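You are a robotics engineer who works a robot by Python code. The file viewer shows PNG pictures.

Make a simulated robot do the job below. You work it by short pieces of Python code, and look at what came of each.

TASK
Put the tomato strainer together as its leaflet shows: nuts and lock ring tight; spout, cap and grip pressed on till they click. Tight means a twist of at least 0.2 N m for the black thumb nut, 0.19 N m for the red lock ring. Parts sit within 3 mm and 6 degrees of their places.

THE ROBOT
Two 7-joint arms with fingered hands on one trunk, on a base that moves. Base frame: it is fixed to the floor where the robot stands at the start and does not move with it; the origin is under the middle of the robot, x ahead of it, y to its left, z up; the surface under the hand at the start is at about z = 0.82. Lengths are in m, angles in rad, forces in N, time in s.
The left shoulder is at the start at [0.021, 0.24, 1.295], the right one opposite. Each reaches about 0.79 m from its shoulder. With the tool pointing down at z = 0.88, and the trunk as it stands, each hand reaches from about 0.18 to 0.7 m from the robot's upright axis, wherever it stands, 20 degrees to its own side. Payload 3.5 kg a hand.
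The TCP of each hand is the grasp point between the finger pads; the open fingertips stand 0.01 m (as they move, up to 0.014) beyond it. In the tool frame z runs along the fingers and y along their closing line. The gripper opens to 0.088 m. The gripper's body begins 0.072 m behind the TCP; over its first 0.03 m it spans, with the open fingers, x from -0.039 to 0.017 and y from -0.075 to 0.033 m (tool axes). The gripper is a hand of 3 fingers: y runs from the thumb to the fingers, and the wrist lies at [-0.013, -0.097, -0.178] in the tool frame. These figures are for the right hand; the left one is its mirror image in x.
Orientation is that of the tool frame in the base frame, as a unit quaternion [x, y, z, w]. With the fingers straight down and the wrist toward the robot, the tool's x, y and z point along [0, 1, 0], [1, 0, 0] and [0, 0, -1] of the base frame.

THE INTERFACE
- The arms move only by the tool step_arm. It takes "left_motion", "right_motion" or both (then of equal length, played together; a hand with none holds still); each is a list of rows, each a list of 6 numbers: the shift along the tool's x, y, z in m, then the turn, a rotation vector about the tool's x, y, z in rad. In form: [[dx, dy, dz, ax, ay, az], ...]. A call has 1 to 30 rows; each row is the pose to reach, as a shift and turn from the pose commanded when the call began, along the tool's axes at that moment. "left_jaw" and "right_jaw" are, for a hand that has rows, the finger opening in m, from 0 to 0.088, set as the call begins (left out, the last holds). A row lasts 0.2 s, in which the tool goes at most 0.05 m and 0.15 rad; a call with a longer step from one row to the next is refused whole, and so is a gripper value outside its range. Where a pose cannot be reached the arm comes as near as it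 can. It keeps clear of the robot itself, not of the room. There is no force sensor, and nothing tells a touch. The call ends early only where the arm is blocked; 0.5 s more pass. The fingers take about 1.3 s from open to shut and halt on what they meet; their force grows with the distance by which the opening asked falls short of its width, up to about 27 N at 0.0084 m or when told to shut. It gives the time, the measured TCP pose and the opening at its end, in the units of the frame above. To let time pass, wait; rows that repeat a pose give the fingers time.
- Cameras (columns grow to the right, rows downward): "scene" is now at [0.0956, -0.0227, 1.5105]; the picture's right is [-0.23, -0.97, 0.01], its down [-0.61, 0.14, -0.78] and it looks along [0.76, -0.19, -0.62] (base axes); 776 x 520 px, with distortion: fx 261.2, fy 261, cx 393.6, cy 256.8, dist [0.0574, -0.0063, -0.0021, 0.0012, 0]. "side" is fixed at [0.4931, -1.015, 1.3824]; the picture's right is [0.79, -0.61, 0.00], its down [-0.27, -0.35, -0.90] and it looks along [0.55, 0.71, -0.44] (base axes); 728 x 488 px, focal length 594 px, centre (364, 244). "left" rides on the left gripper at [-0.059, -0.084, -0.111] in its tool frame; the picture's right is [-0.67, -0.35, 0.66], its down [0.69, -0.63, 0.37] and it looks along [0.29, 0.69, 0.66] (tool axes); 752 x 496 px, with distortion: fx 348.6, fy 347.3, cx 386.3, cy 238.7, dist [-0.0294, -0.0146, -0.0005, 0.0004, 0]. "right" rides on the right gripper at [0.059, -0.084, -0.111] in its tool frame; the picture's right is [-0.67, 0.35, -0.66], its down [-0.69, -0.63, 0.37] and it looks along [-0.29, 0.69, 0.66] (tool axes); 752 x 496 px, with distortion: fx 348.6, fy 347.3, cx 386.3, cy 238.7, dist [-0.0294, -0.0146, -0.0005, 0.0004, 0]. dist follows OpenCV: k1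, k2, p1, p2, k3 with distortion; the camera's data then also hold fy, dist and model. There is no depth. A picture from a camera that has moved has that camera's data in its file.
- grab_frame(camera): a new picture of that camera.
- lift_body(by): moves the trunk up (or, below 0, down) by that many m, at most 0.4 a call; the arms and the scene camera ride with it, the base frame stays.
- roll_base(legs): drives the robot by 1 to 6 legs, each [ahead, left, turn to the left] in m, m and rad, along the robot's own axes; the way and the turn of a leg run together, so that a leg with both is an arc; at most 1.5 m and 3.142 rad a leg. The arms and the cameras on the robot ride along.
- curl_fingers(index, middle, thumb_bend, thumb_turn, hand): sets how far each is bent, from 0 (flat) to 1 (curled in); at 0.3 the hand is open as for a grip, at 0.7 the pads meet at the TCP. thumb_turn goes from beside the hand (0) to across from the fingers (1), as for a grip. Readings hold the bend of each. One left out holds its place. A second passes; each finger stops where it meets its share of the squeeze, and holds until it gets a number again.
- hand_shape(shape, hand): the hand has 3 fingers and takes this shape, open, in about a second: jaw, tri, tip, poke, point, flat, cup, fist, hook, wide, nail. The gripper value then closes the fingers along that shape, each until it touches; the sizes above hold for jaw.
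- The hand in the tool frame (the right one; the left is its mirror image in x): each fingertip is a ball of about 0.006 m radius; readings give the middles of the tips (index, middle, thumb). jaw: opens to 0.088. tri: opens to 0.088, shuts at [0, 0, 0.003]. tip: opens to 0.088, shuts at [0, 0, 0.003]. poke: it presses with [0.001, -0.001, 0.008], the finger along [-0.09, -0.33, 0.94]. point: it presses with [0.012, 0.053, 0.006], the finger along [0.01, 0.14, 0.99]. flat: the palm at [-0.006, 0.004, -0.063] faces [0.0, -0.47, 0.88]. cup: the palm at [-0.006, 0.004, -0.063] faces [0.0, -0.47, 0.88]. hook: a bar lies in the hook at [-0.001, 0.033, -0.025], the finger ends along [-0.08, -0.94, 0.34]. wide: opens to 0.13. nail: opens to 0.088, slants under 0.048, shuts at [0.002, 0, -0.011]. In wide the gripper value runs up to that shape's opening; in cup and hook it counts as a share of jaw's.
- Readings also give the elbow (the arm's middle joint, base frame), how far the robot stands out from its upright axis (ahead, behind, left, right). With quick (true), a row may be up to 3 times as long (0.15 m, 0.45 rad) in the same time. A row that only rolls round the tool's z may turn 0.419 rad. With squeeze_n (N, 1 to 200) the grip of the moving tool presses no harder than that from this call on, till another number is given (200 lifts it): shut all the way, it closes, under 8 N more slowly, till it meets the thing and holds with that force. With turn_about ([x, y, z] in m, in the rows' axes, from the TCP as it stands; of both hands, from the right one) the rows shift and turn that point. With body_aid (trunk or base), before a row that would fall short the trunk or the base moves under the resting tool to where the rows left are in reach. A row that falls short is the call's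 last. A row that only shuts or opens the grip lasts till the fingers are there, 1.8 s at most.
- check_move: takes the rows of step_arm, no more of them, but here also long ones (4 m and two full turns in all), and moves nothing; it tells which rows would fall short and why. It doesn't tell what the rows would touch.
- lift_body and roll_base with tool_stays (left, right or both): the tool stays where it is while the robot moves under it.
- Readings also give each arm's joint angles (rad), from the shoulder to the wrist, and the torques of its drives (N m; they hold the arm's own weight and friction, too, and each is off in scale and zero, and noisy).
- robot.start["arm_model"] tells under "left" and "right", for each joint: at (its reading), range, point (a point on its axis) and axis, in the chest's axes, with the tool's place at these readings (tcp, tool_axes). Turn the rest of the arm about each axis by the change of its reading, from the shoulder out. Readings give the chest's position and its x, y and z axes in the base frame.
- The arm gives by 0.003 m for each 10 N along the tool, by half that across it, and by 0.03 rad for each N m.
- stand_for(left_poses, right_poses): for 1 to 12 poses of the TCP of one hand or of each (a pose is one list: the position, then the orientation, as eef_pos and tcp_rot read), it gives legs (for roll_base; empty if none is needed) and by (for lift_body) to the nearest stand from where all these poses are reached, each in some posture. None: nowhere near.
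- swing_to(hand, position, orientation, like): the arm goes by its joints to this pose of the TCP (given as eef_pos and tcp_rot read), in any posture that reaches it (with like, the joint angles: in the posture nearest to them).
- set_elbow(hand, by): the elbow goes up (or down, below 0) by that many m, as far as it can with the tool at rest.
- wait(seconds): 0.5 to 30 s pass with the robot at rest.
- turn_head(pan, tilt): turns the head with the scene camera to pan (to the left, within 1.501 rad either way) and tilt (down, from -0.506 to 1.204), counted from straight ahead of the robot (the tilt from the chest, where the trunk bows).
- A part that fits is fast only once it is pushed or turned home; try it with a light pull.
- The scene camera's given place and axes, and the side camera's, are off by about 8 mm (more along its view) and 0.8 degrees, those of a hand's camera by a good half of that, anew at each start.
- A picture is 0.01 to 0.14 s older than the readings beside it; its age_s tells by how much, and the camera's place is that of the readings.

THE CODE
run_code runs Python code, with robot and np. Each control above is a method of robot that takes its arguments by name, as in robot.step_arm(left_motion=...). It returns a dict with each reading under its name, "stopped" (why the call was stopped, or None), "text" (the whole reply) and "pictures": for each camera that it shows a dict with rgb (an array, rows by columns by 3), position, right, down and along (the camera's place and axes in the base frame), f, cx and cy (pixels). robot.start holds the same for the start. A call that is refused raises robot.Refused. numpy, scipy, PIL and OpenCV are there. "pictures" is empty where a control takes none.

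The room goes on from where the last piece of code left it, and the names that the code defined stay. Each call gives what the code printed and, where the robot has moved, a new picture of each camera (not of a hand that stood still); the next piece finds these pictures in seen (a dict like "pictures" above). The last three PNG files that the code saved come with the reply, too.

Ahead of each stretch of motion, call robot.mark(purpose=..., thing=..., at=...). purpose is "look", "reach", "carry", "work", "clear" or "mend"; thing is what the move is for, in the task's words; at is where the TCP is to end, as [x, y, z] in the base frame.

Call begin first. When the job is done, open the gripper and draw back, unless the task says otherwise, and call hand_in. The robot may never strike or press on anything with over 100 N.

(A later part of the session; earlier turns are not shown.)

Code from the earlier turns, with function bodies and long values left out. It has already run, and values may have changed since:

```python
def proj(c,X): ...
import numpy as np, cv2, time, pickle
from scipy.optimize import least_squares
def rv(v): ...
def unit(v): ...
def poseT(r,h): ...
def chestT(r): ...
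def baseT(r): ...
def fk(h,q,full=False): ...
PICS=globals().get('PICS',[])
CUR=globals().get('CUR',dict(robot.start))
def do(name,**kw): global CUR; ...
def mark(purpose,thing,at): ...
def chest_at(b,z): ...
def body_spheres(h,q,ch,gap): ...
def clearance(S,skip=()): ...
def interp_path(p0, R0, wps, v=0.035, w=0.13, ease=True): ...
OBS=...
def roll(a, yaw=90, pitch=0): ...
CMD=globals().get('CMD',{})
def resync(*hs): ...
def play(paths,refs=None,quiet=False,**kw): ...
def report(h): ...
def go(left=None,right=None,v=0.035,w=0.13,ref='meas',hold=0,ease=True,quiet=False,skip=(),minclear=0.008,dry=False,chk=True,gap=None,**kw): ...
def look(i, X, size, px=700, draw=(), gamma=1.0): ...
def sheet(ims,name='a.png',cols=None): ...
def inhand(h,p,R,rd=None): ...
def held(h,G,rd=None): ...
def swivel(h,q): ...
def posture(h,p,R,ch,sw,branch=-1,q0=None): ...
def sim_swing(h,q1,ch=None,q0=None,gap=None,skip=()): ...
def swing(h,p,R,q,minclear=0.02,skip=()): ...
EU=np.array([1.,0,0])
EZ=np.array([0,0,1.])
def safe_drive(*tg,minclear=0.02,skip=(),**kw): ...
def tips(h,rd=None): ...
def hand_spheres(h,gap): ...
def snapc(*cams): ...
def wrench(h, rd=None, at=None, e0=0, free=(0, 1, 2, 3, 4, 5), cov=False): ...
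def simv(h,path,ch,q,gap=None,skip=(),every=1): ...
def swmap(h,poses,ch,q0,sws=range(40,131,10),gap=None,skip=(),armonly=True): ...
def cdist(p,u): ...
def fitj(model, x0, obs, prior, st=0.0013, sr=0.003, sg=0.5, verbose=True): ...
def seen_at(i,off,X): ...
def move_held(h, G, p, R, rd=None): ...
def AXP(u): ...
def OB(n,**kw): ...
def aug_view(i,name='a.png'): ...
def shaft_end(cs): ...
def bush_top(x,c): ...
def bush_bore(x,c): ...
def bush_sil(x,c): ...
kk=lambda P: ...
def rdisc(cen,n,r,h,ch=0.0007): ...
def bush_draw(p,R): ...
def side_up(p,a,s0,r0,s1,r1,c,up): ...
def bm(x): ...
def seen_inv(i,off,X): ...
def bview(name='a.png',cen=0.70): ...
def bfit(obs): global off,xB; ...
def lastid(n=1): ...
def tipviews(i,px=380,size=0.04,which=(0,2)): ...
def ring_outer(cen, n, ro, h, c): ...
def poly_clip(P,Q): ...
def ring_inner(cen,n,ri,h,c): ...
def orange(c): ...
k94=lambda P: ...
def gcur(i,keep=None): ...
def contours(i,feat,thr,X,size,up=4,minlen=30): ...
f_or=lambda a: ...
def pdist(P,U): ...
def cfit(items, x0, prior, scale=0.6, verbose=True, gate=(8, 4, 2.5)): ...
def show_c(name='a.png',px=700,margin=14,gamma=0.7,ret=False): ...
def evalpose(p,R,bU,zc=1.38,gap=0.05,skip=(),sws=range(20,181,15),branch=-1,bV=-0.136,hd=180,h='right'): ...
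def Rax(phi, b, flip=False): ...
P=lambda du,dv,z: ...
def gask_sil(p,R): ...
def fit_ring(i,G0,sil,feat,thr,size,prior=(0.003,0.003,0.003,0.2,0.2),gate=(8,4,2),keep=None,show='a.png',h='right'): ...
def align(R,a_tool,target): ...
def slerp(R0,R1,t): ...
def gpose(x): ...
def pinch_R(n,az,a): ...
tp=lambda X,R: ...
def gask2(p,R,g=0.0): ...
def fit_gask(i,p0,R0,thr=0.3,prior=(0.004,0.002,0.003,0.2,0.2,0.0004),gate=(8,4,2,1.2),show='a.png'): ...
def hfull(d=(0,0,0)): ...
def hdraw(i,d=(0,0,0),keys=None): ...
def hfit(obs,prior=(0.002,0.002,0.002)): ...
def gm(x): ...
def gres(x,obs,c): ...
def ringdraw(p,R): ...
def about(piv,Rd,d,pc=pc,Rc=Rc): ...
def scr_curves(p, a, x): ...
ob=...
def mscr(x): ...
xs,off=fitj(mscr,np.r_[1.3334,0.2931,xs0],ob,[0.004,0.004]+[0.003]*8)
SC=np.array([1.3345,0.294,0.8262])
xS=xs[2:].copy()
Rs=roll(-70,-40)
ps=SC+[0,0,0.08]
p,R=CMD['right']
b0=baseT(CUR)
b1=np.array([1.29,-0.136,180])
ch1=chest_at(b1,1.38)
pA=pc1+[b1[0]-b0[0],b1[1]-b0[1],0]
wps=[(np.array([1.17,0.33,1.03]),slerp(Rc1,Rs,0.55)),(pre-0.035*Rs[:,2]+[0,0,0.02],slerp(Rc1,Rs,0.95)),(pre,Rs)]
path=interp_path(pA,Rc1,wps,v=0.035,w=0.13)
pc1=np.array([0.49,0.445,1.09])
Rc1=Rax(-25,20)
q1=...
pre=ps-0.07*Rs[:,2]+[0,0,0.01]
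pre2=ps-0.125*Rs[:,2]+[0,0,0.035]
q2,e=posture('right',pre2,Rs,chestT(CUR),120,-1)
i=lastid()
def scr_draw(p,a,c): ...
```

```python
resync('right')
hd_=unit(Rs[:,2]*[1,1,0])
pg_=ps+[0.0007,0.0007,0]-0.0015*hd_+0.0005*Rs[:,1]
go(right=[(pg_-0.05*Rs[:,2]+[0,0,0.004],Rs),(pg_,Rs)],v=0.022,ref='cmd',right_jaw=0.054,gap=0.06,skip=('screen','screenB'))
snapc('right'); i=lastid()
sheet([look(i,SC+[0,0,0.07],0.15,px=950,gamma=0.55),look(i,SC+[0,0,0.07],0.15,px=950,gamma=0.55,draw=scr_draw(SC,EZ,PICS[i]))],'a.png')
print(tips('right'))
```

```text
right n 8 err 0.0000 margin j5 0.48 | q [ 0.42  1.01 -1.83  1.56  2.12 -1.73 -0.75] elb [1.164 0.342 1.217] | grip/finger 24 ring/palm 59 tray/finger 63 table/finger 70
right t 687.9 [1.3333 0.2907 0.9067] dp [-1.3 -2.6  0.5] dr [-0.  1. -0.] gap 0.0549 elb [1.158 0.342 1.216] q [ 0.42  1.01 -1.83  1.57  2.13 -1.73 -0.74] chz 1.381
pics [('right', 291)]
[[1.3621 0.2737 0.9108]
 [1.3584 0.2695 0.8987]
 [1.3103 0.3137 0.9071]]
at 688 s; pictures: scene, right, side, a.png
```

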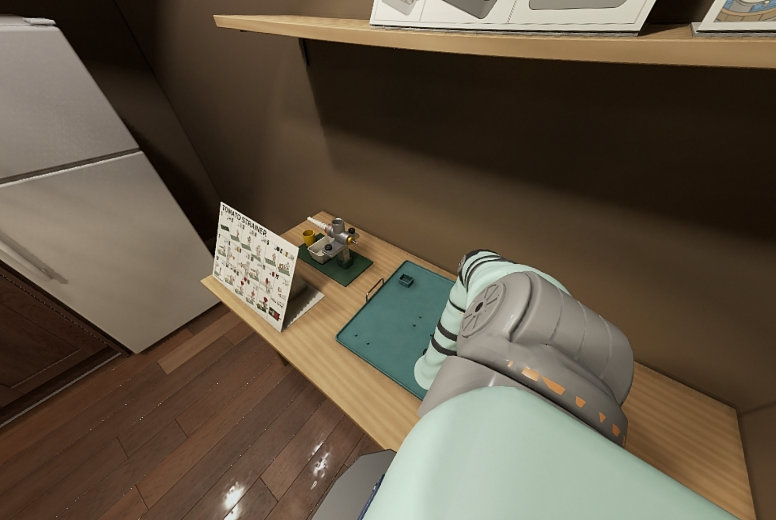

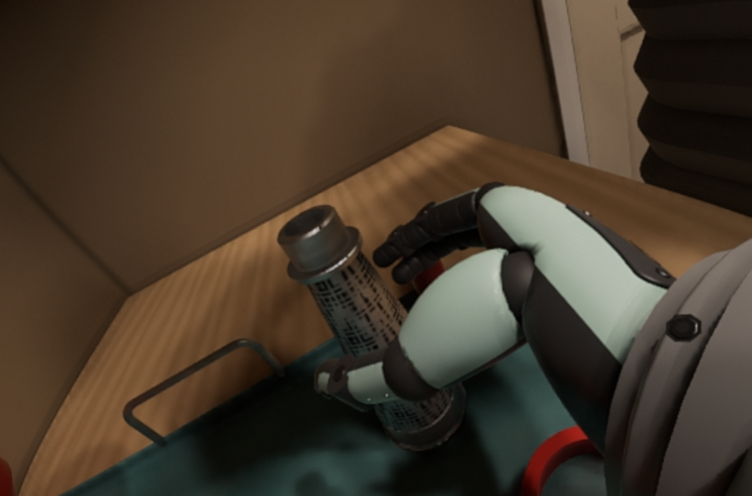

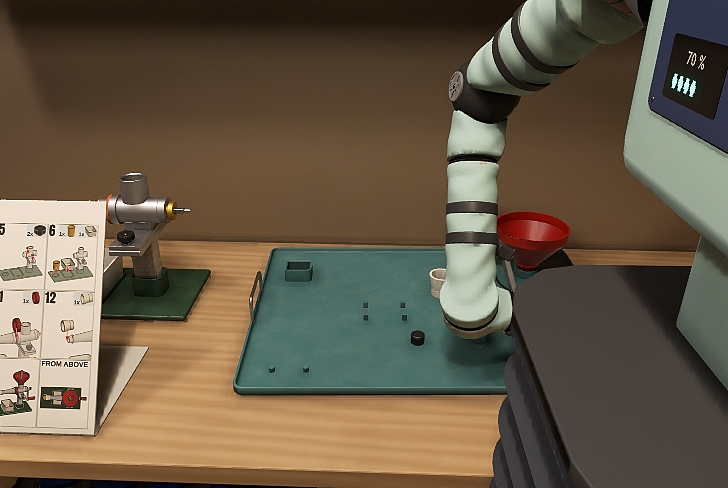

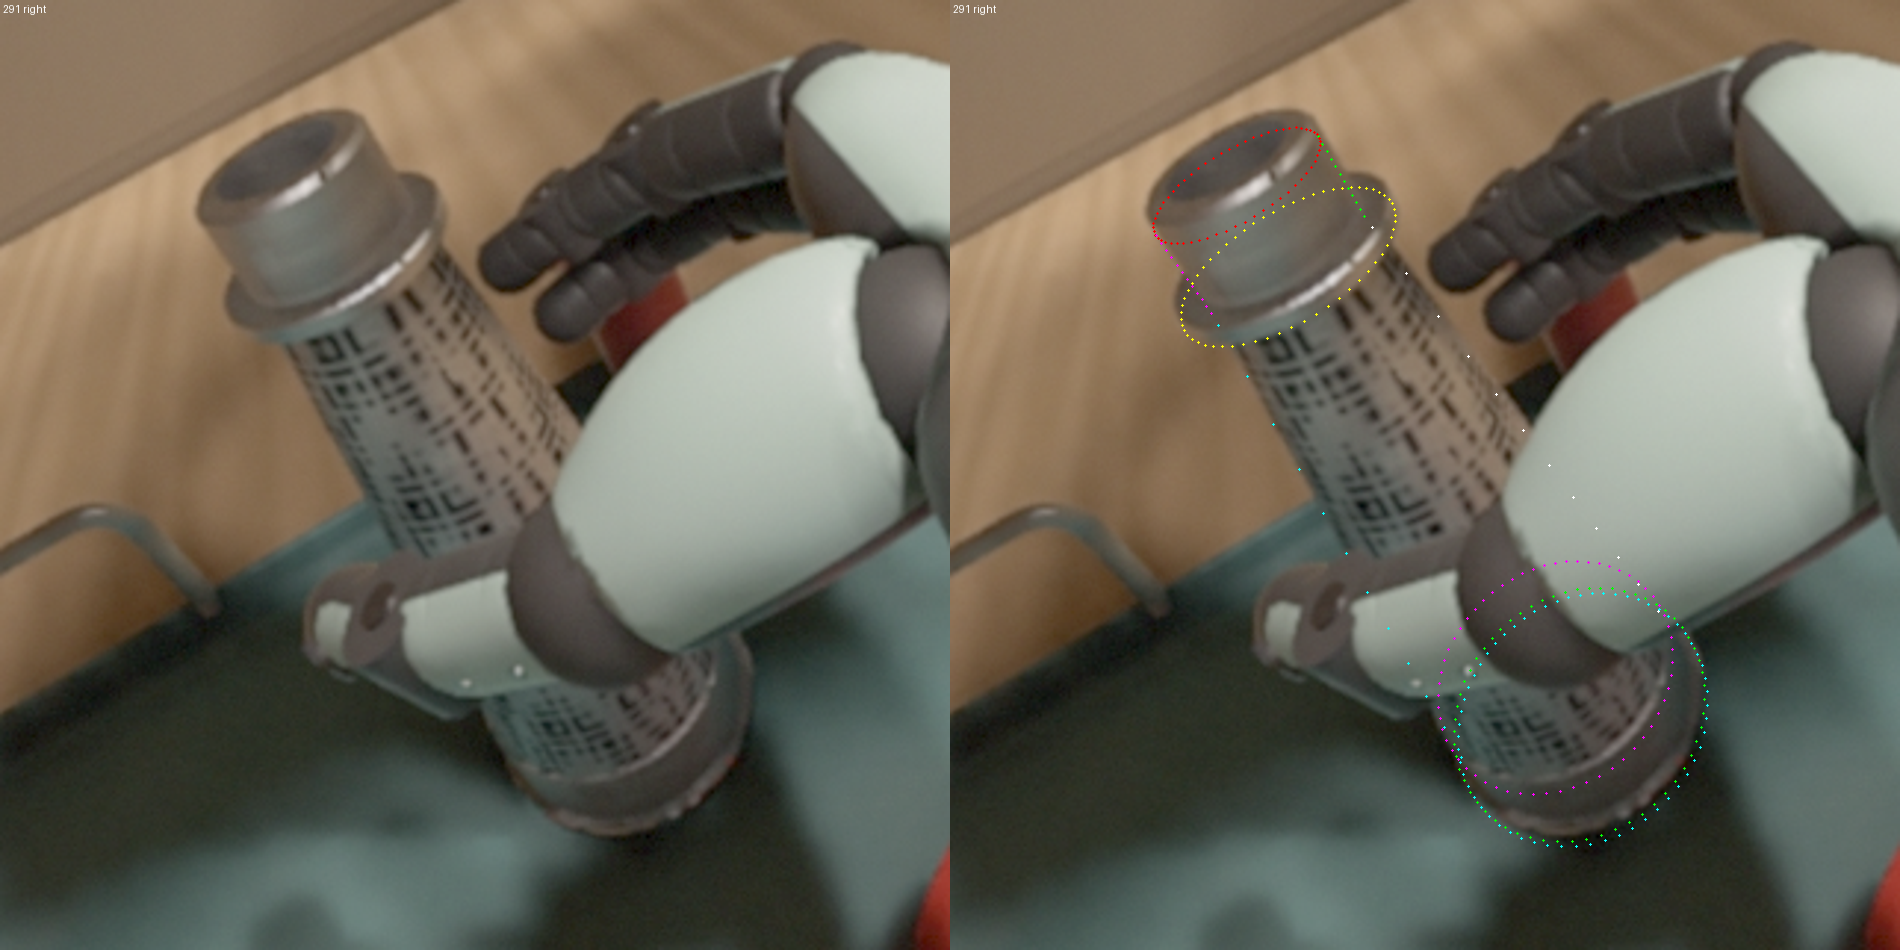

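```python
ob2=OB('a',tp=[(197,205),(215,165),(270,125),(330,109),(360,120),(240,224),(300,203),(347,167)],bd=[(226,298),(245,328),(300,324),(360,299),(420,247),(440,200),(420,174)],
 cL=[(288,348),(340,455),(388,550)],cR=[(447,252),(510,338),(580,428)],b1=[(520,765),(580,778),(650,755),(700,710),(718,665)],f0=[(540,812),(610,837),(690,812),(740,745),(752,680)],tL=[(215,250),(240,295)],tR=[(380,150),(398,175)])
def lr(M,ax=0):
    sw=lambda k1,k2,left:(lambda c:(M[k1](c) if ((proj(c,M[k1](c))[5,ax]<proj(c,M[k2](c))[5,ax])==left) else M[k2](c)))
    M['cL']=sw('c1','c2',True); M['cR']=sw('c1','c2',False); M['tL']=sw('t1','t2',True); M['tR']=sw('t1','t2',False); return M
def mscr2(x): return lr(mscr(x))
xs,off=fitj(mscr2,xs,ob+ob2,[0.004,0.004]+[0.003]*8); xS=xs[2:].copy()
Sp=seen_at(291,off,[xs[0],xs[1],0.8262]); Sg=seen_at(291,off,[xs[0],xs[1],0.8262+0.08]); print(Sp,Sg)
t,T=poseT(PICS[291]['rd'],'right'); print('axis point in tool',(T.T@(Sg-t)).round(4),'horizontal ahead',((Sg-t)@hd_).round(4),'lateral',((Sg-t)@T[:,1]).round(4))
```

```text
fit [1.3352 0.2942 0.0252 0.0234 0.016  0.0123 0.1156 0.0162 0.1293 0.0126] sd [1.03 1.03 0.23 0.23 0.58 0.15 0.48 0.14 0.5  0.11] rms 0.75 max 2.3
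{289: [0.2, 0.1, 0.0, 0.3, 0.3, -0.5], 87: [0.2, 0.4, -0.3, -0.2, 1.4, -0.2], 291: [-0.3, -0.5, 1.4, 0.7, -4.2, -0.5]}
[1.3356 0.2938 0.8281] [1.3352 0.2937 0.9081]
axis point in tool [ 0.0015 -0.0008  0.0032] horizontal ahead 0.0035 lateral -0.0008
at 688 s; pictures: none, as the robot has not moved
```

```python
pc,Rc=CMD['right']; pc=pc+0.0019*hd_-0.0003*Rc[:,1]
play({'right':[(pc,Rc)]},right_jaw=0.042,quiet=True)
play({'right':[(pc,Rc)]},right_jaw=0.0,squeeze_n=12)
print(CUR['right_fingertips'])
Gs=inhand('right',Sp,np.eye(3),PICS[291]['rd']); Gs=(Gs[0]-Rc.T@(0.0019*hd_-0.0003*Rc[:,1]),Gs[1])
mark('carry','screen',AXP(0.493))
play({'right':[(pc+[0,0,dz],Rc) for dz in (0.002,0.006,0.012,0.02,0.025)]})
print(CUR['right_fingertips'])
snapc('right'); i=lastid()
p,R=held('right',Gs)
sheet([look(i,p+R[:,2]*0.07,0.15,px=950,gamma=0.55),look(i,p+R[:,2]*0.07,0.15,px=950,gamma=0.55,draw=scr_draw(p,R[:,2],PICS[i]))],'a.png')
```

```text
right t 689.6 [1.3338 0.2933 0.9059] dp [-1.8 -1.6 -0.3] dr [1. 2. 1.] gap 0.0274 elb [1.164 0.342 1.214] q [ 0.42  1.01 -1.83  1.57  2.12 -1.73 -0.74] chz 1.381
[[0.0044, 0.0188, 0.0026], [-0.0089, 0.0197, 0.0031], [0.0015, -0.0211, 0.0025]]
right t 691.2 [1.3349 0.2941 0.9328] dp [-0.7 -0.8  1.6] dr [1. 2. 1.] gap 0.0265 elb [1.162 0.355 1.24 ] q [ 0.45  1.09 -1.85  1.7   2.12 -1.74 -0.7 ] chz 1.381
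[[0.0044, 0.0188, 0.0026], [-0.0099, 0.0196, 0.0029], [0.0005, -0.0208, 0.0027]]
pics [('right', 292)]
at 691 s; pictures: scene, right, side, a.png
```

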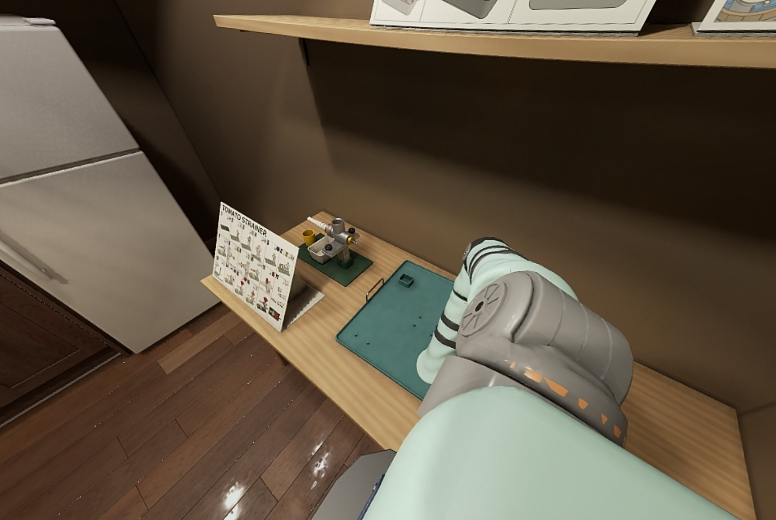

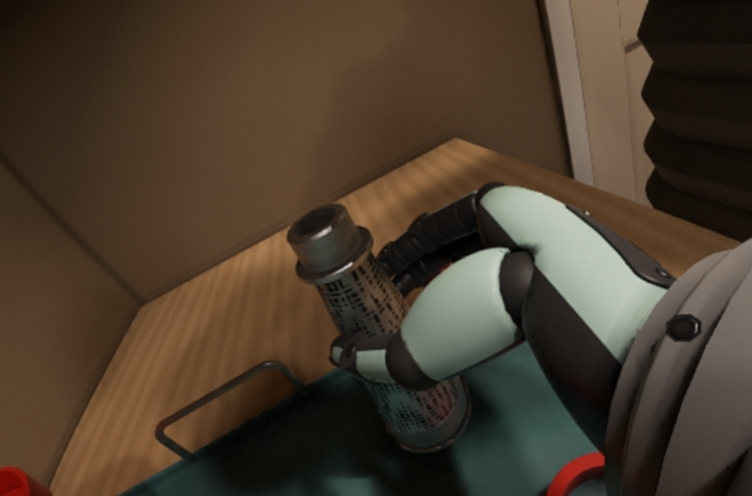

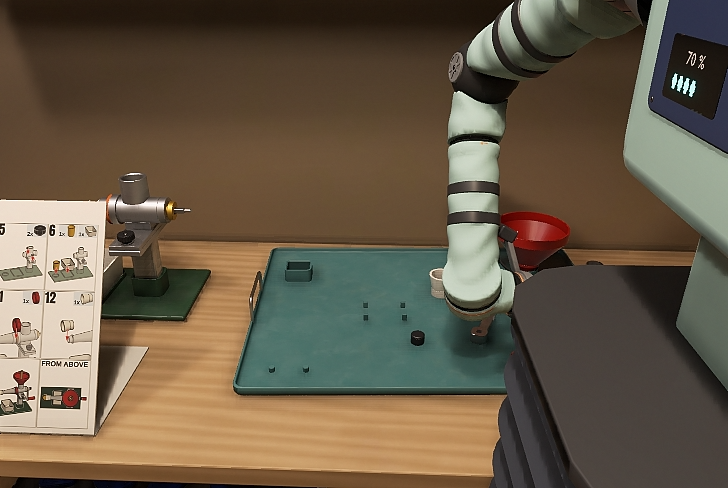

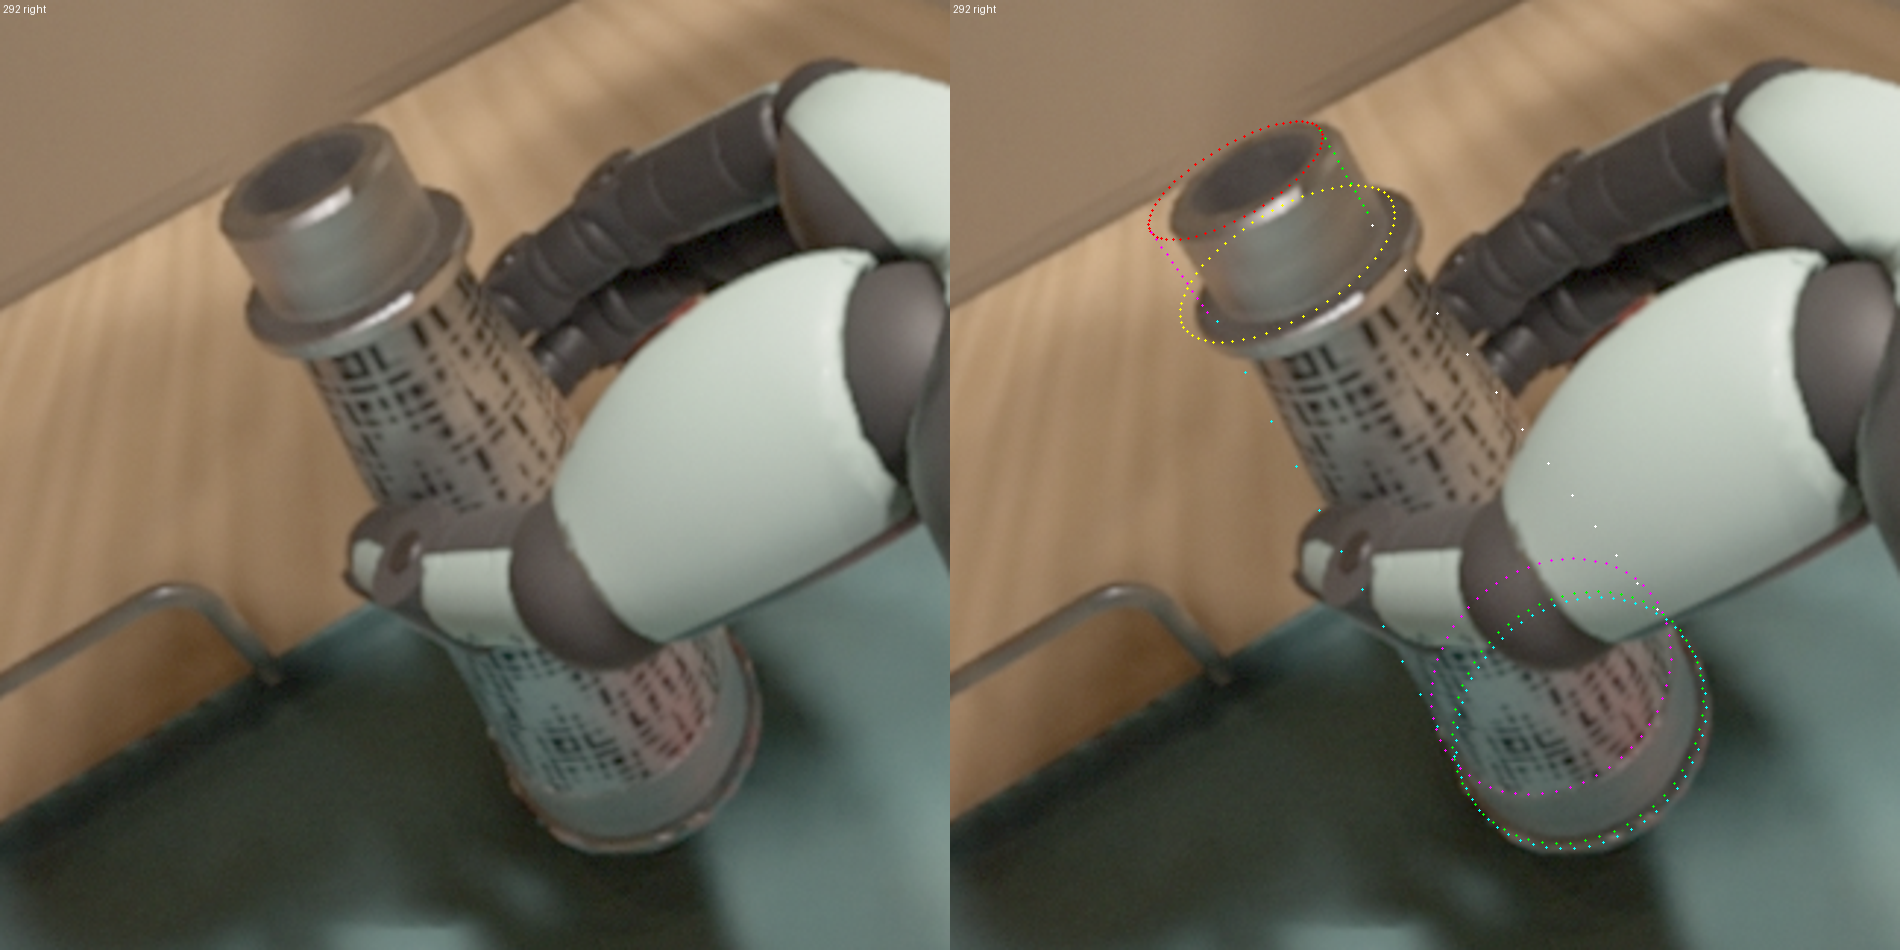

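```python
for k in ('screen','screenB'): OBS.pop(k,None)
def obj_clear(path,G,sph,skip=()):
    W={}
    for p,R in path:
        S_=np.array([np.r_[p+R@(G[0]+G[1]@np.array(s[:3])),s[3]] for s in sph])
        for k,v in clearance(S_,skip).items():
            if k not in W or v[0]<W[k]: W[k]=v[0]
    return ' '.join('%s %.0f'%(k,W[k]*1e3) for k in sorted(W,key=W.get)[:3])
print(type(hand_spheres('right',0.05)),np.array(hand_spheres('right',0.05)).shape, np.array(body_spheres('right',np.array(CUR['right_joint angles']),chestT(CUR),0.05)).shape)
scr_sph=[(0,0,h,r) for h,r in ((0.005,0.026),(0.03,0.022),(0.055,0.019),(0.08,0.016),(0.105,0.017),(0.122,0.017))]
Rp=align(Rax(-8,20),Gs[1][:,2],-EU)
for bL in (0.58,0.62,0.66):
    chL=chest_at(np.array([bL,-0.136,180]),1.38)
    q0,_=posture('right',AXP(0.355),Rp,chL,110,-1)
    Q=swmap('right',[(np.array([0.355,0.445,1.09]),Rp),(AXP(0.355),Rp),(AXP(0.42),Rp),(AXP(0.493),Rp)],chL,q0,sws=range(80,141,10),gap=0.03)
def joint_path(h,q0,q1,ch,n,lift=None):
    c,C=ch; out=[]
    for t in np.linspace(0,1,n+1)[1:]:
        s=t*t*(3-2*t)*0.5+0.5*t; pp,RR=fk(h,q0+(q1-q0)*s); out.append((c+C@pp,C@RR))
    return out
resync('right'); p,R=CMD['right']; ch=chestT(CUR); bU=baseT(CUR)[0]
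pcar=np.array([bU-0.265,0.445,1.095])
qc,e=posture('right',pcar,Rp,ch,112,-1); print(qc.round(2))
up=p+[-0.02,0,0.09]
qu=simv('right',interp_path(p,R,[(up,R)]),ch,np.array(CUR['right_joint angles']),every=9)
jp=joint_path('right',qu,qc,ch,6)
for a_,b_ in jp: print(a_.round(3),(b_@Gs[1])[:,2].round(2))
```

```text
<class 'numpy.ndarray'> (39, 4) (52, 4)
                                  80       90      100      110      120      130      140
[0.36 0.44 1.09]   90  6:37/ 99 7:56/ 99 7:59/ 99 7:62/ 99 7:64/ 99 4:63/ 99 3: 2/ 99
[0.36 0.44 0.99]   90  6:71/ 99 7:70/ 99 7:67/ 99 7:65/ 99 7:64/ 99 7:63/ 99 7:62/ 99
[0.42 0.44 0.99]   90  4:69/ 99 4:69/ 99 7:69/ 99 7:65/ 99 7:62/ 99 7:59/ 99 7:56/ 99
[0.49 0.44 0.99]   90  1:48/ 99 1:43/ 99 1:40/ 99 1:38/ 99 1:38/ 99 1:42/ 99 4:54/ 99
                                  80       90      100      110      120      130      140
[0.36 0.44 1.09]   90  6:40/ 99 7:57/ 99 7:60/ 99 7:63/ 99 7:66/ 99 7:69/ 99 3:20/ 99
[0.36 0.44 0.99]   90  6:73/ 99 7:71/ 99 7:69/ 99 7:68/ 99 7:67/ 99 7:67/ 99 3:64/ 99
[0.42 0.44 0.99]   90  6:71/ 99 7:71/ 99 7:67/ 99 7:65/ 99 7:62/ 99 7:61/ 99 7:59/ 99
[0.49 0.44 0.99]   90  1:60/ 99 1:57/ 99 1:56/ 99 1:58/ 99 4:62/ 99 7:59/ 99 7:55/ 99
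                                  80       90      100      110      120      130      140
[0.36 0.44 1.09]   90  6:44/ 99 6:61/ 99 7:63/ 99 7:66/ 99 7:69/ 99 3:70/ 99 3:30/ 99
[0.36 0.44 0.99]   90  6:77/ 99 7:75/ 99 7:73/ 99 7:72/ 99 7:72/ 99 7:73/ 99 3:62/ 99
[0.42 0.44 0.99]   90  6:72/ 99 7:70/ 99 7:68/ 99 7:66/ 99 7:65/ 99 7:64/ 99 7:64/ 99
[0.49 0.44 0.99]   90  4:71/ 99 4:71/ 99 7:68/ 99 7:65/ 99 7:62/ 99 7:59/ 99 7:56/ 99
[ 0.2   1.68 -0.64  1.8   1.77 -1.88  2.39]
0 [1.333 0.294 0.949] e 0.000 [ 0.48  1.13 -1.85  1.76  2.14 -1.75 -0.67] m j3 0.71 sw 150 grip/finger 66 ring/palm 102
3 [1.316 0.294 1.024] e 0.000 [ 0.62  1.32 -1.89  2.04  2.22 -1.84 -0.55] m j4 0.47 sw 144 grip/finger 137 ring/finger 171
[1.288 0.301 1.019] [ 0.17 -0.35  0.92]
[1.245 0.313 1.016] [ 0.23 -0.8   0.56]
[1.189 0.334 1.018] [-0.06 -1.    0.01]
[1.123 0.369 1.031] [-0.56 -0.76 -0.31]
[1.06  0.411 1.061] [-0.92 -0.32 -0.24]
[1.018 0.445 1.095] [-1.  0.  0.]
at 691 s; pictures: none, as the robot has not moved
```

```python
jp=joint_path('right',qu,qc,ch,8)
wps=[(p+[-0.01,0,0.07],R)]+jp[1:-1]+[(pcar,Rp)]
path=interp_path(p,R,wps,v=0.03,w=0.135); print(len(path),obj_clear(path,Gs,scr_sph))
go(right=wps,v=0.03,w=0.135,ref='cmd',gap=0.03)
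assert CUR['right_finger_gap']>0.02
print('swivel',swivel('right',np.array(CUR['right_joint angles'])))
p,R=CMD['right']; print(obj_clear([(p+[-d,0,0],R) for d in np.arange(0,0.66,0.02)],Gs,scr_sph))
safe_drive([0.63,-0.136,180])
report('right'); print(baseT(CUR))
snapc('right'); i=lastid()
p,R=held('right',Gs)
sheet([look(i,p+R[:,2]*0.07,0.15,px=950,gamma=0.55),look(i,p+R[:,2]*0.07,0.15,px=950,gamma=0.55,draw=scr_draw(p,R[:,2],PICS[i]))],'a.png')
```

```text
32 tray 21 table 28 grip 39
right n 32 err 0.0000 margin j4 0.53 | q [ 1.19  1.76 -1.81  1.82  1.75 -1.61  2.34] elb [1.194 0.397 1.454] | grip/finger 64 ring/palm 101 tray/finger 106 handleR/finger 112
Traceback (most recent call last):
  File "code338", line 4, in <module>
    go(right=wps,v=0.03,w=0.135,ref='cmd',gap=0.03)
    ~~^^^^^^^^^^^^^^^^^^^^^^^^^^^^^^^^^^^^^^^^^^^^^
Unsafe: right hand would fall short: row 14, 15, 16 (row 14: joint 6, 7 at its end (1 is at the shoulder); short by 0.004 m and 0.663 rad; another posture of the arm reaches the last pose; with body_aid the robot looks for a place from which the rows are in reach)
right fingertips at the last pose, as now bent (base frame): [[1.075, -0.289, 1.085], [1.087, -0.296, 1.09], [1.054, -0.322, 1.092]]
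at 691 s; pictures: scene, side
```

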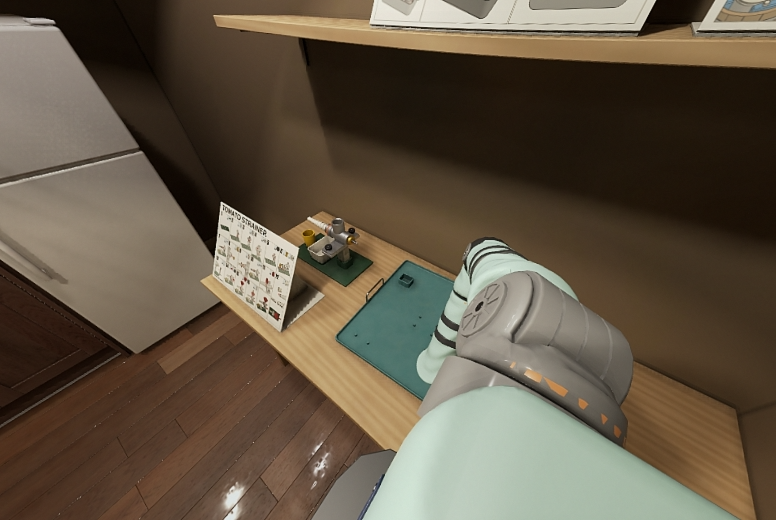

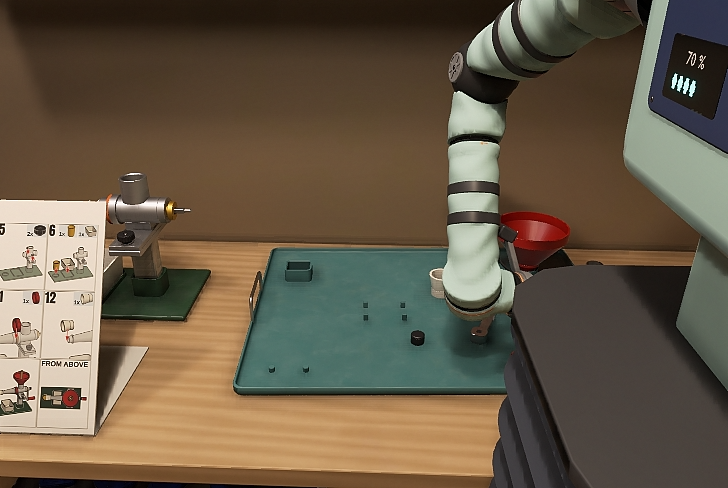

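```python
resync('right')
go(right=wps[:4],v=0.03,w=0.135,ref='cmd',gap=0.03)
assert CUR['right_finger_gap']>0.02
go(right=wps[4:],v=0.03,w=0.135,ref='cmd',gap=0.03)
assert CUR['right_finger_gap']>0.02
print('swivel',swivel('right',np.array(CUR['right_joint angles'])))
p,R=CMD['right']; print(obj_clear([(p+[-d,0,0],R) for d in np.arange(0,0.66,0.02)],Gs,scr_sph))
safe_drive([0.63,-0.136,180])
report('right'); print(baseT(CUR))
snapc('right'); i=lastid()
p,R=held('right',Gs)
sheet([look(i,p+R[:,2]*0.07,0.15,px=950,gamma=0.55),look(i,p+R[:,2]*0.07,0.15,px=950,gamma=0.55,draw=scr_draw(p,R[:,2],PICS[i]))],'a.png')
```

```text
right n 17 err 0.0000 margin j4 0.53 | q [ 0.9   1.5  -1.88  1.92  1.98 -1.58  0.82] elb [1.15  0.391 1.383] | grip/finger 64 ring/palm 102 tray/finger 106 handleR/finger 112
right t 695.1 [1.1861 0.3352 1.0161] dp [-3.1  1.  -1.6] dr [-0. -3. -2.] gap 0.0266 elb [1.151 0.391 1.383] q [ 0.9   1.5  -1.88  1.91  1.98 -1.58  0.82] chz 1.381
right n 16 err 0.0000 margin j4 0.60 | q [ 1.19  1.77 -1.81  1.82  1.75 -1.61  2.34] elb [1.194 0.397 1.454] | cap/finger 143 pin/finger 147 tray/finger 151 spout/finger 152
right t 698.7 [1.0158 0.4453 1.0936] dp [-1.9  0.3 -1.4] dr [ 2. -3.  3.] gap 0.0252 elb [1.197 0.396 1.452] q [ 1.16  1.77 -1.77  1.82  1.74 -1.62  2.34] chz 1.381
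swivel 129
hNeck 21 gasket 52 hCollar 52
drive left wallR/upper 501 fridge/finger 521 table/thumb 633
drive right hNeck/finger 48 hCollar/finger 80 gasket/finger 80
base margin -0.000
base [  0.6285  -0.1388 180.6622]
right t 702.3 [0.3646 0.4401 1.0933] dp [0. 0. 0.] dr [0. 0. 0.] gap 0.0255 elb [0.546 0.391 1.451] q [ 1.16  1.78 -1.77  1.83  1.74 -1.61  2.34] chz 1.381
[  0.6285  -0.1388 180.6622]
pics [('right', 293)]
at 702 s; pictures: scene, right, left, side, a.png
```

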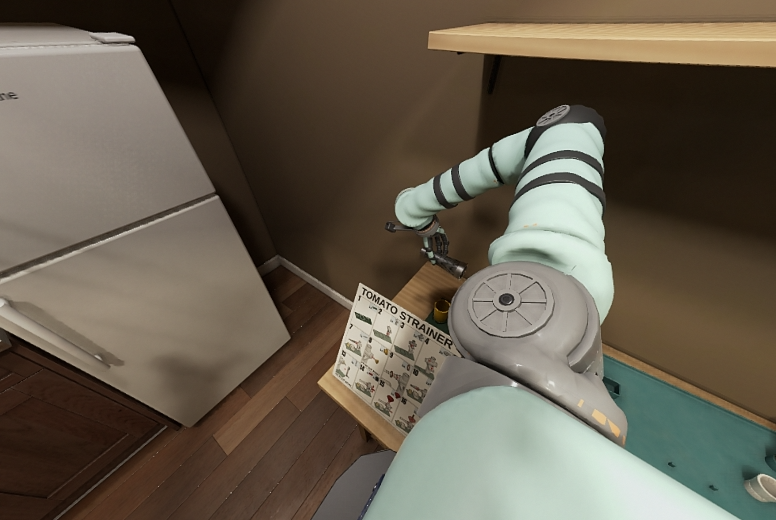

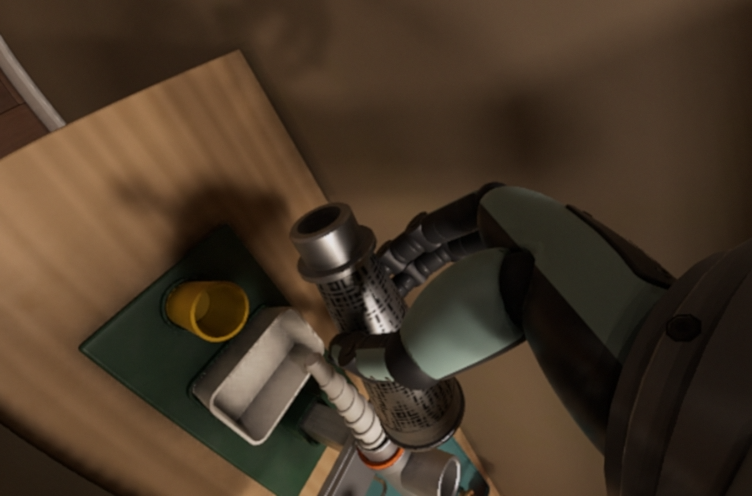

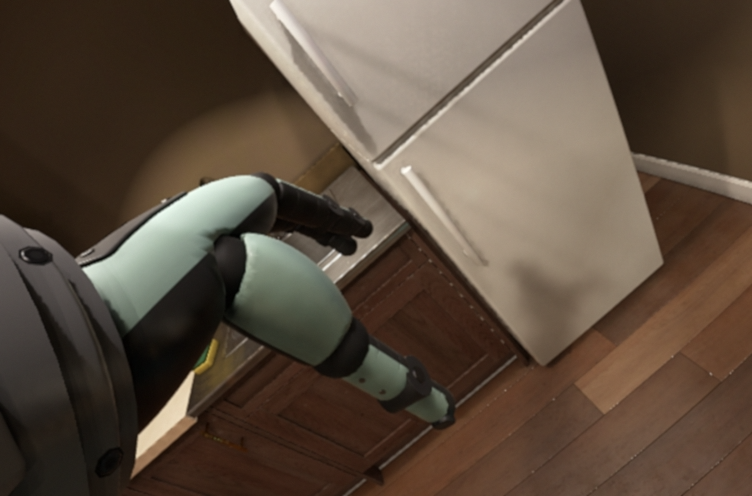

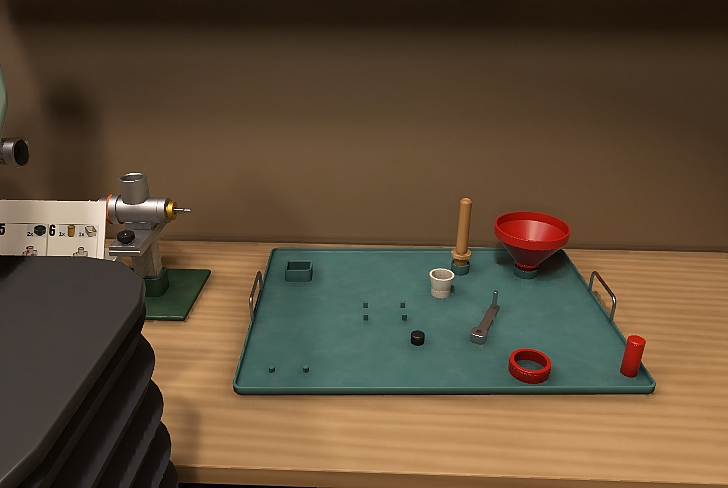

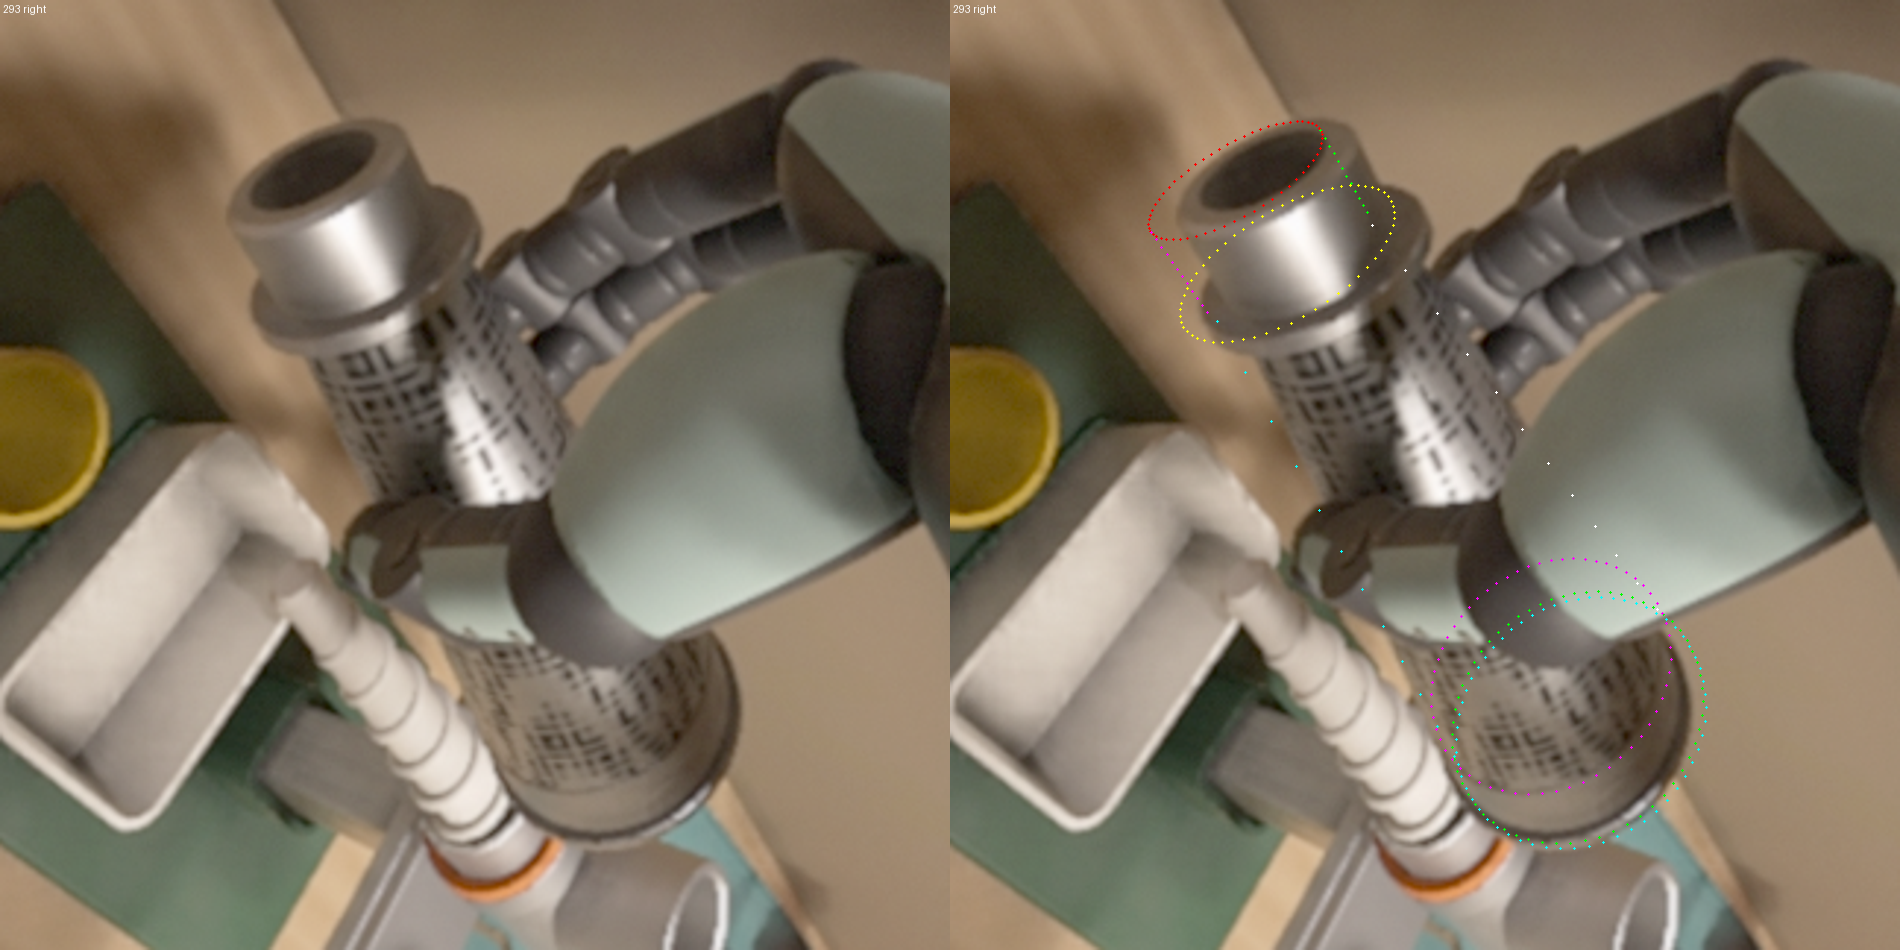

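```python
ob3=OB('a',tp=[(228,215),(245,180),(295,138),(355,119),(398,128),(265,237),(330,213),(390,175)],bd=[(252,305),(270,335),(330,335),(400,303),(455,255),(476,215),(455,187)],
 cL=[(310,365),(345,440),(376,495),(452,660),(480,730)],cR=[(480,275),(530,350),(568,415)],f0=[(520,810),(570,838),(630,840),(700,808),(733,745),(738,690),(718,638)],b1=[(530,785),(600,788),(660,765),(705,715)],tL=[(245,255),(268,295)],tR=[(418,158),(432,190)])
def scr_c(p,R): return lr(scr_curves(p,R[:,2],xS))
def fit_scr(obs,G0,prior=(0.003,0.003,0.003,0.08,0.08),hg=0.08):
    c=PICS[obs[0][1][0]]; rd=c['rd']
    def Gx(x):
        Rn=G0[1]@rv([x[3],x[4],0]); return G0[0]+G0[1][:,2]*hg+x[:3]-Rn[:,2]*hg,Rn
    def res(x):
        M=scr_c(*held('right',Gx(x),rd)); r=[]; ca={}
        for nm,(i,u) in obs:
            if nm not in ca: ca[nm]=proj(c,M[nm](c) if callable(M[nm]) else M[nm])
            r.append(cdist(ca[nm],u))
        res.r=np.array(r); r=res.r/0.7; return np.r_[np.sign(r)*np.sqrt(8*(np.sqrt(1+(r/2)**2)-1)),x/np.array(prior)]
    s=least_squares(res,np.zeros(5),x_scale=1e-3); res(s.x); G=Gx(s.x); p,R=held('right',G,rd)
    print('dx',s.x.round(4),'sd',(np.sqrt(np.diag(np.linalg.inv(s.jac.T@s.jac)))*1e3).round(1),'rms %.2f'%np.sqrt((res.r**2).mean()),'grip pt',(G[0]+G[1][:,2]*hg).round(4),'| wide end',p.round(4),'axis',R[:,2].round(3)); return G
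Gs1=fit_scr(ob3,Gs)
snapc('side'); isd=lastid()
p,R=held('right',Gs1)
sheet([look(293,p+R[:,2]*0.07,0.15,px=950,gamma=0.55,draw=scr_draw(p,R[:,2],PICS[293])),look(isd,p,0.09,px=950,gamma=0.6,draw=scr_draw(p,R[:,2],PICS[isd]))],'b.png')
```

```text
dx [-0.0009  0.0005 -0.0013  0.0461 -0.0329] sd [0.2 0.3 0.3 1.7 3.6] rms 0.90 grip pt [-0.      0.0003  0.0004] | wide end [0.4458 0.4384 1.0882] axis [-0.998  0.018  0.053]
pics [('side', 294)]
at 702 s; pictures: b.png
```

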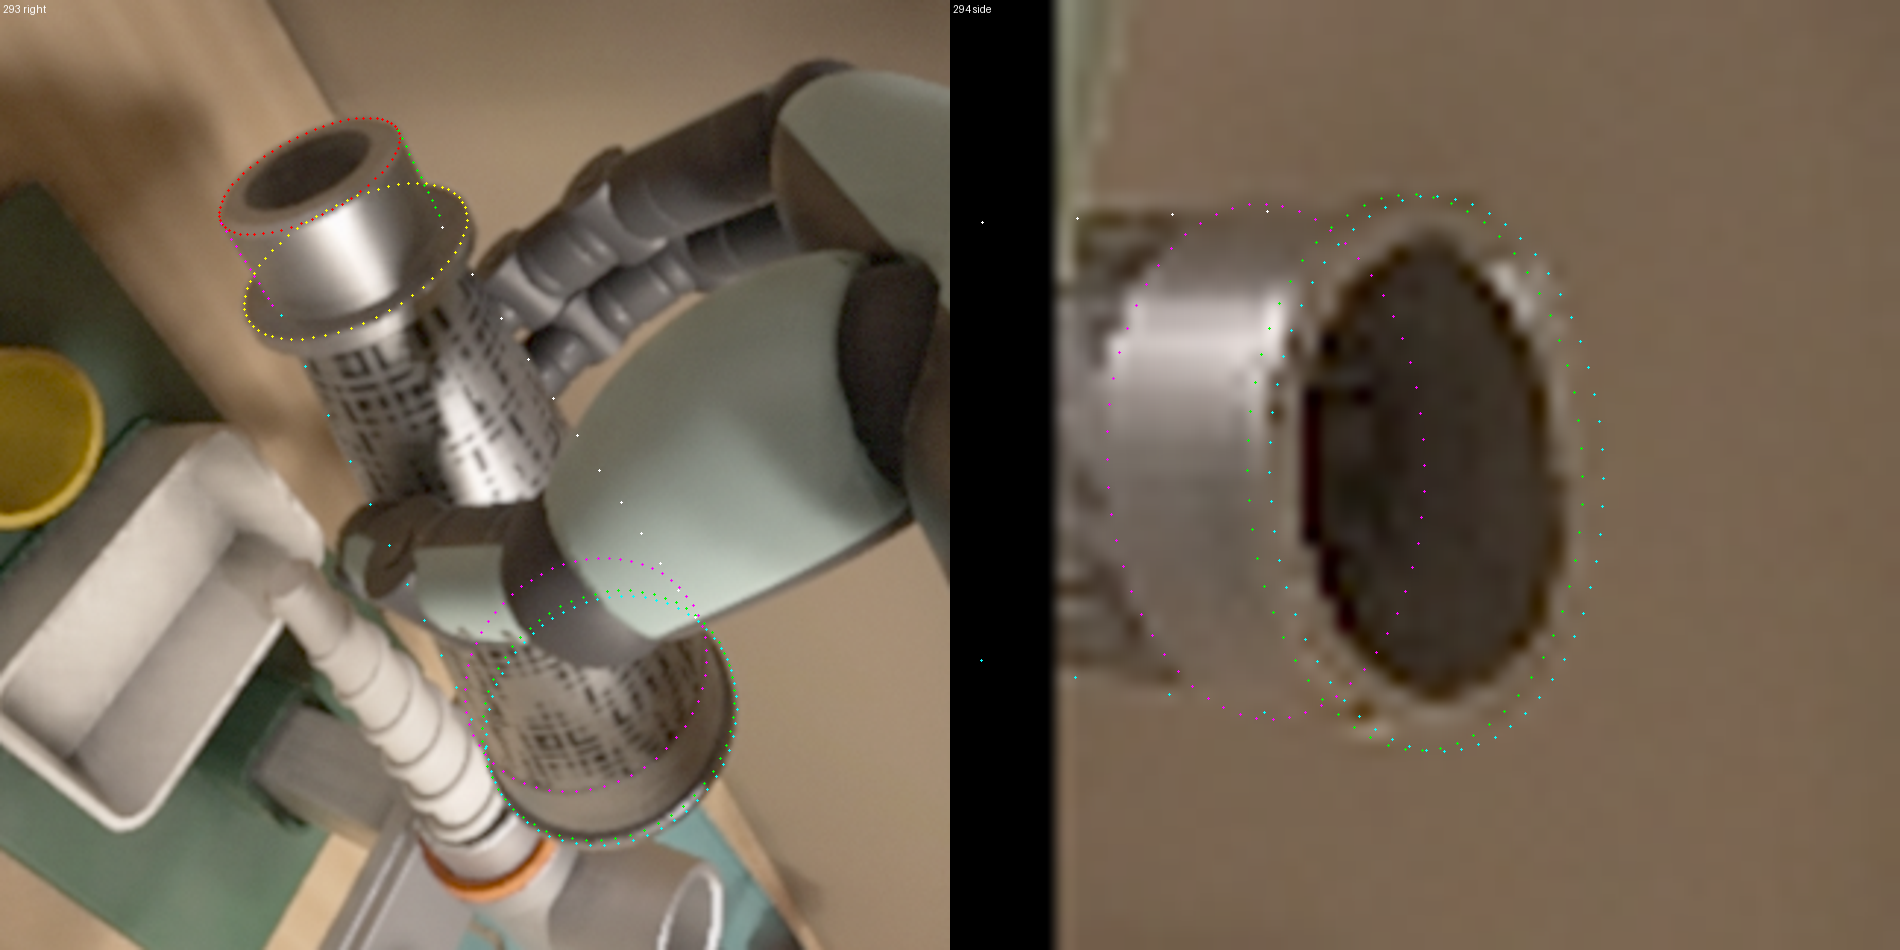

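```python
Gs=Gs1
resync('right')
p,R=held('right',Gs); Rl=align(R,[0,0,1],-EU)
w1=move_held('right',Gs,np.array([0.428,0.4455,1.03]),Rl); w2=move_held('right',Gs,np.array([0.432,0.446,0.9915]),Rl); w3=move_held('right',Gs,np.array([0.47,0.446,0.9915]),Rl)
print(obj_clear(interp_path(*CMD['right'],[w1,w2]),Gs,[(0,0,0.024,0.026)]+scr_sph[1:]))
go(right=[w1,w2],v=0.02,w=0.05,ref='cmd',gap=0.03)
w0=wrench('right',free=(0,1,2))[:3]; print(w0.round(1))
snapc('right'); i=lastid()
p,R=held('right',Gs); print(p,R[:,2])
sheet([look(i,p+R[:,2]*0.04,0.2,px=950,gamma=0.55),look(i,p+R[:,2]*0.04,0.2,px=950,gamma=0.55,draw=scr_draw(p,R[:,2],PICS[i])+hdraw(i,keys=('mo','co','nk')))],'a.png')
```

```text
augerT 14 augerM 66 cup 67
right n 7 err 0.0000 margin j7 0.67 | q [ 0.99  1.48 -1.82  1.53  1.65 -1.4   2.28] elb [0.481 0.378 1.39 ] | augerT/finger 81 cup/finger 86 leaflet/cam 95 augerM/finger 132
right t 704.6 [0.352  0.4464 0.9956] dp [0.2 0.7 3.7] dr [ 2.  0. -1.] gap 0.0255 elb [0.488 0.376 1.391] q [ 0.98  1.49 -1.79  1.54  1.66 -1.43  2.29] chz 1.381
[ 0.  -0.3  2.6]
pics [('right', 295)]
[0.4328 0.4453 0.994 ] [-1.     -0.0011  0.0022]
at 705 s; pictures: scene, right, side, a.png
```

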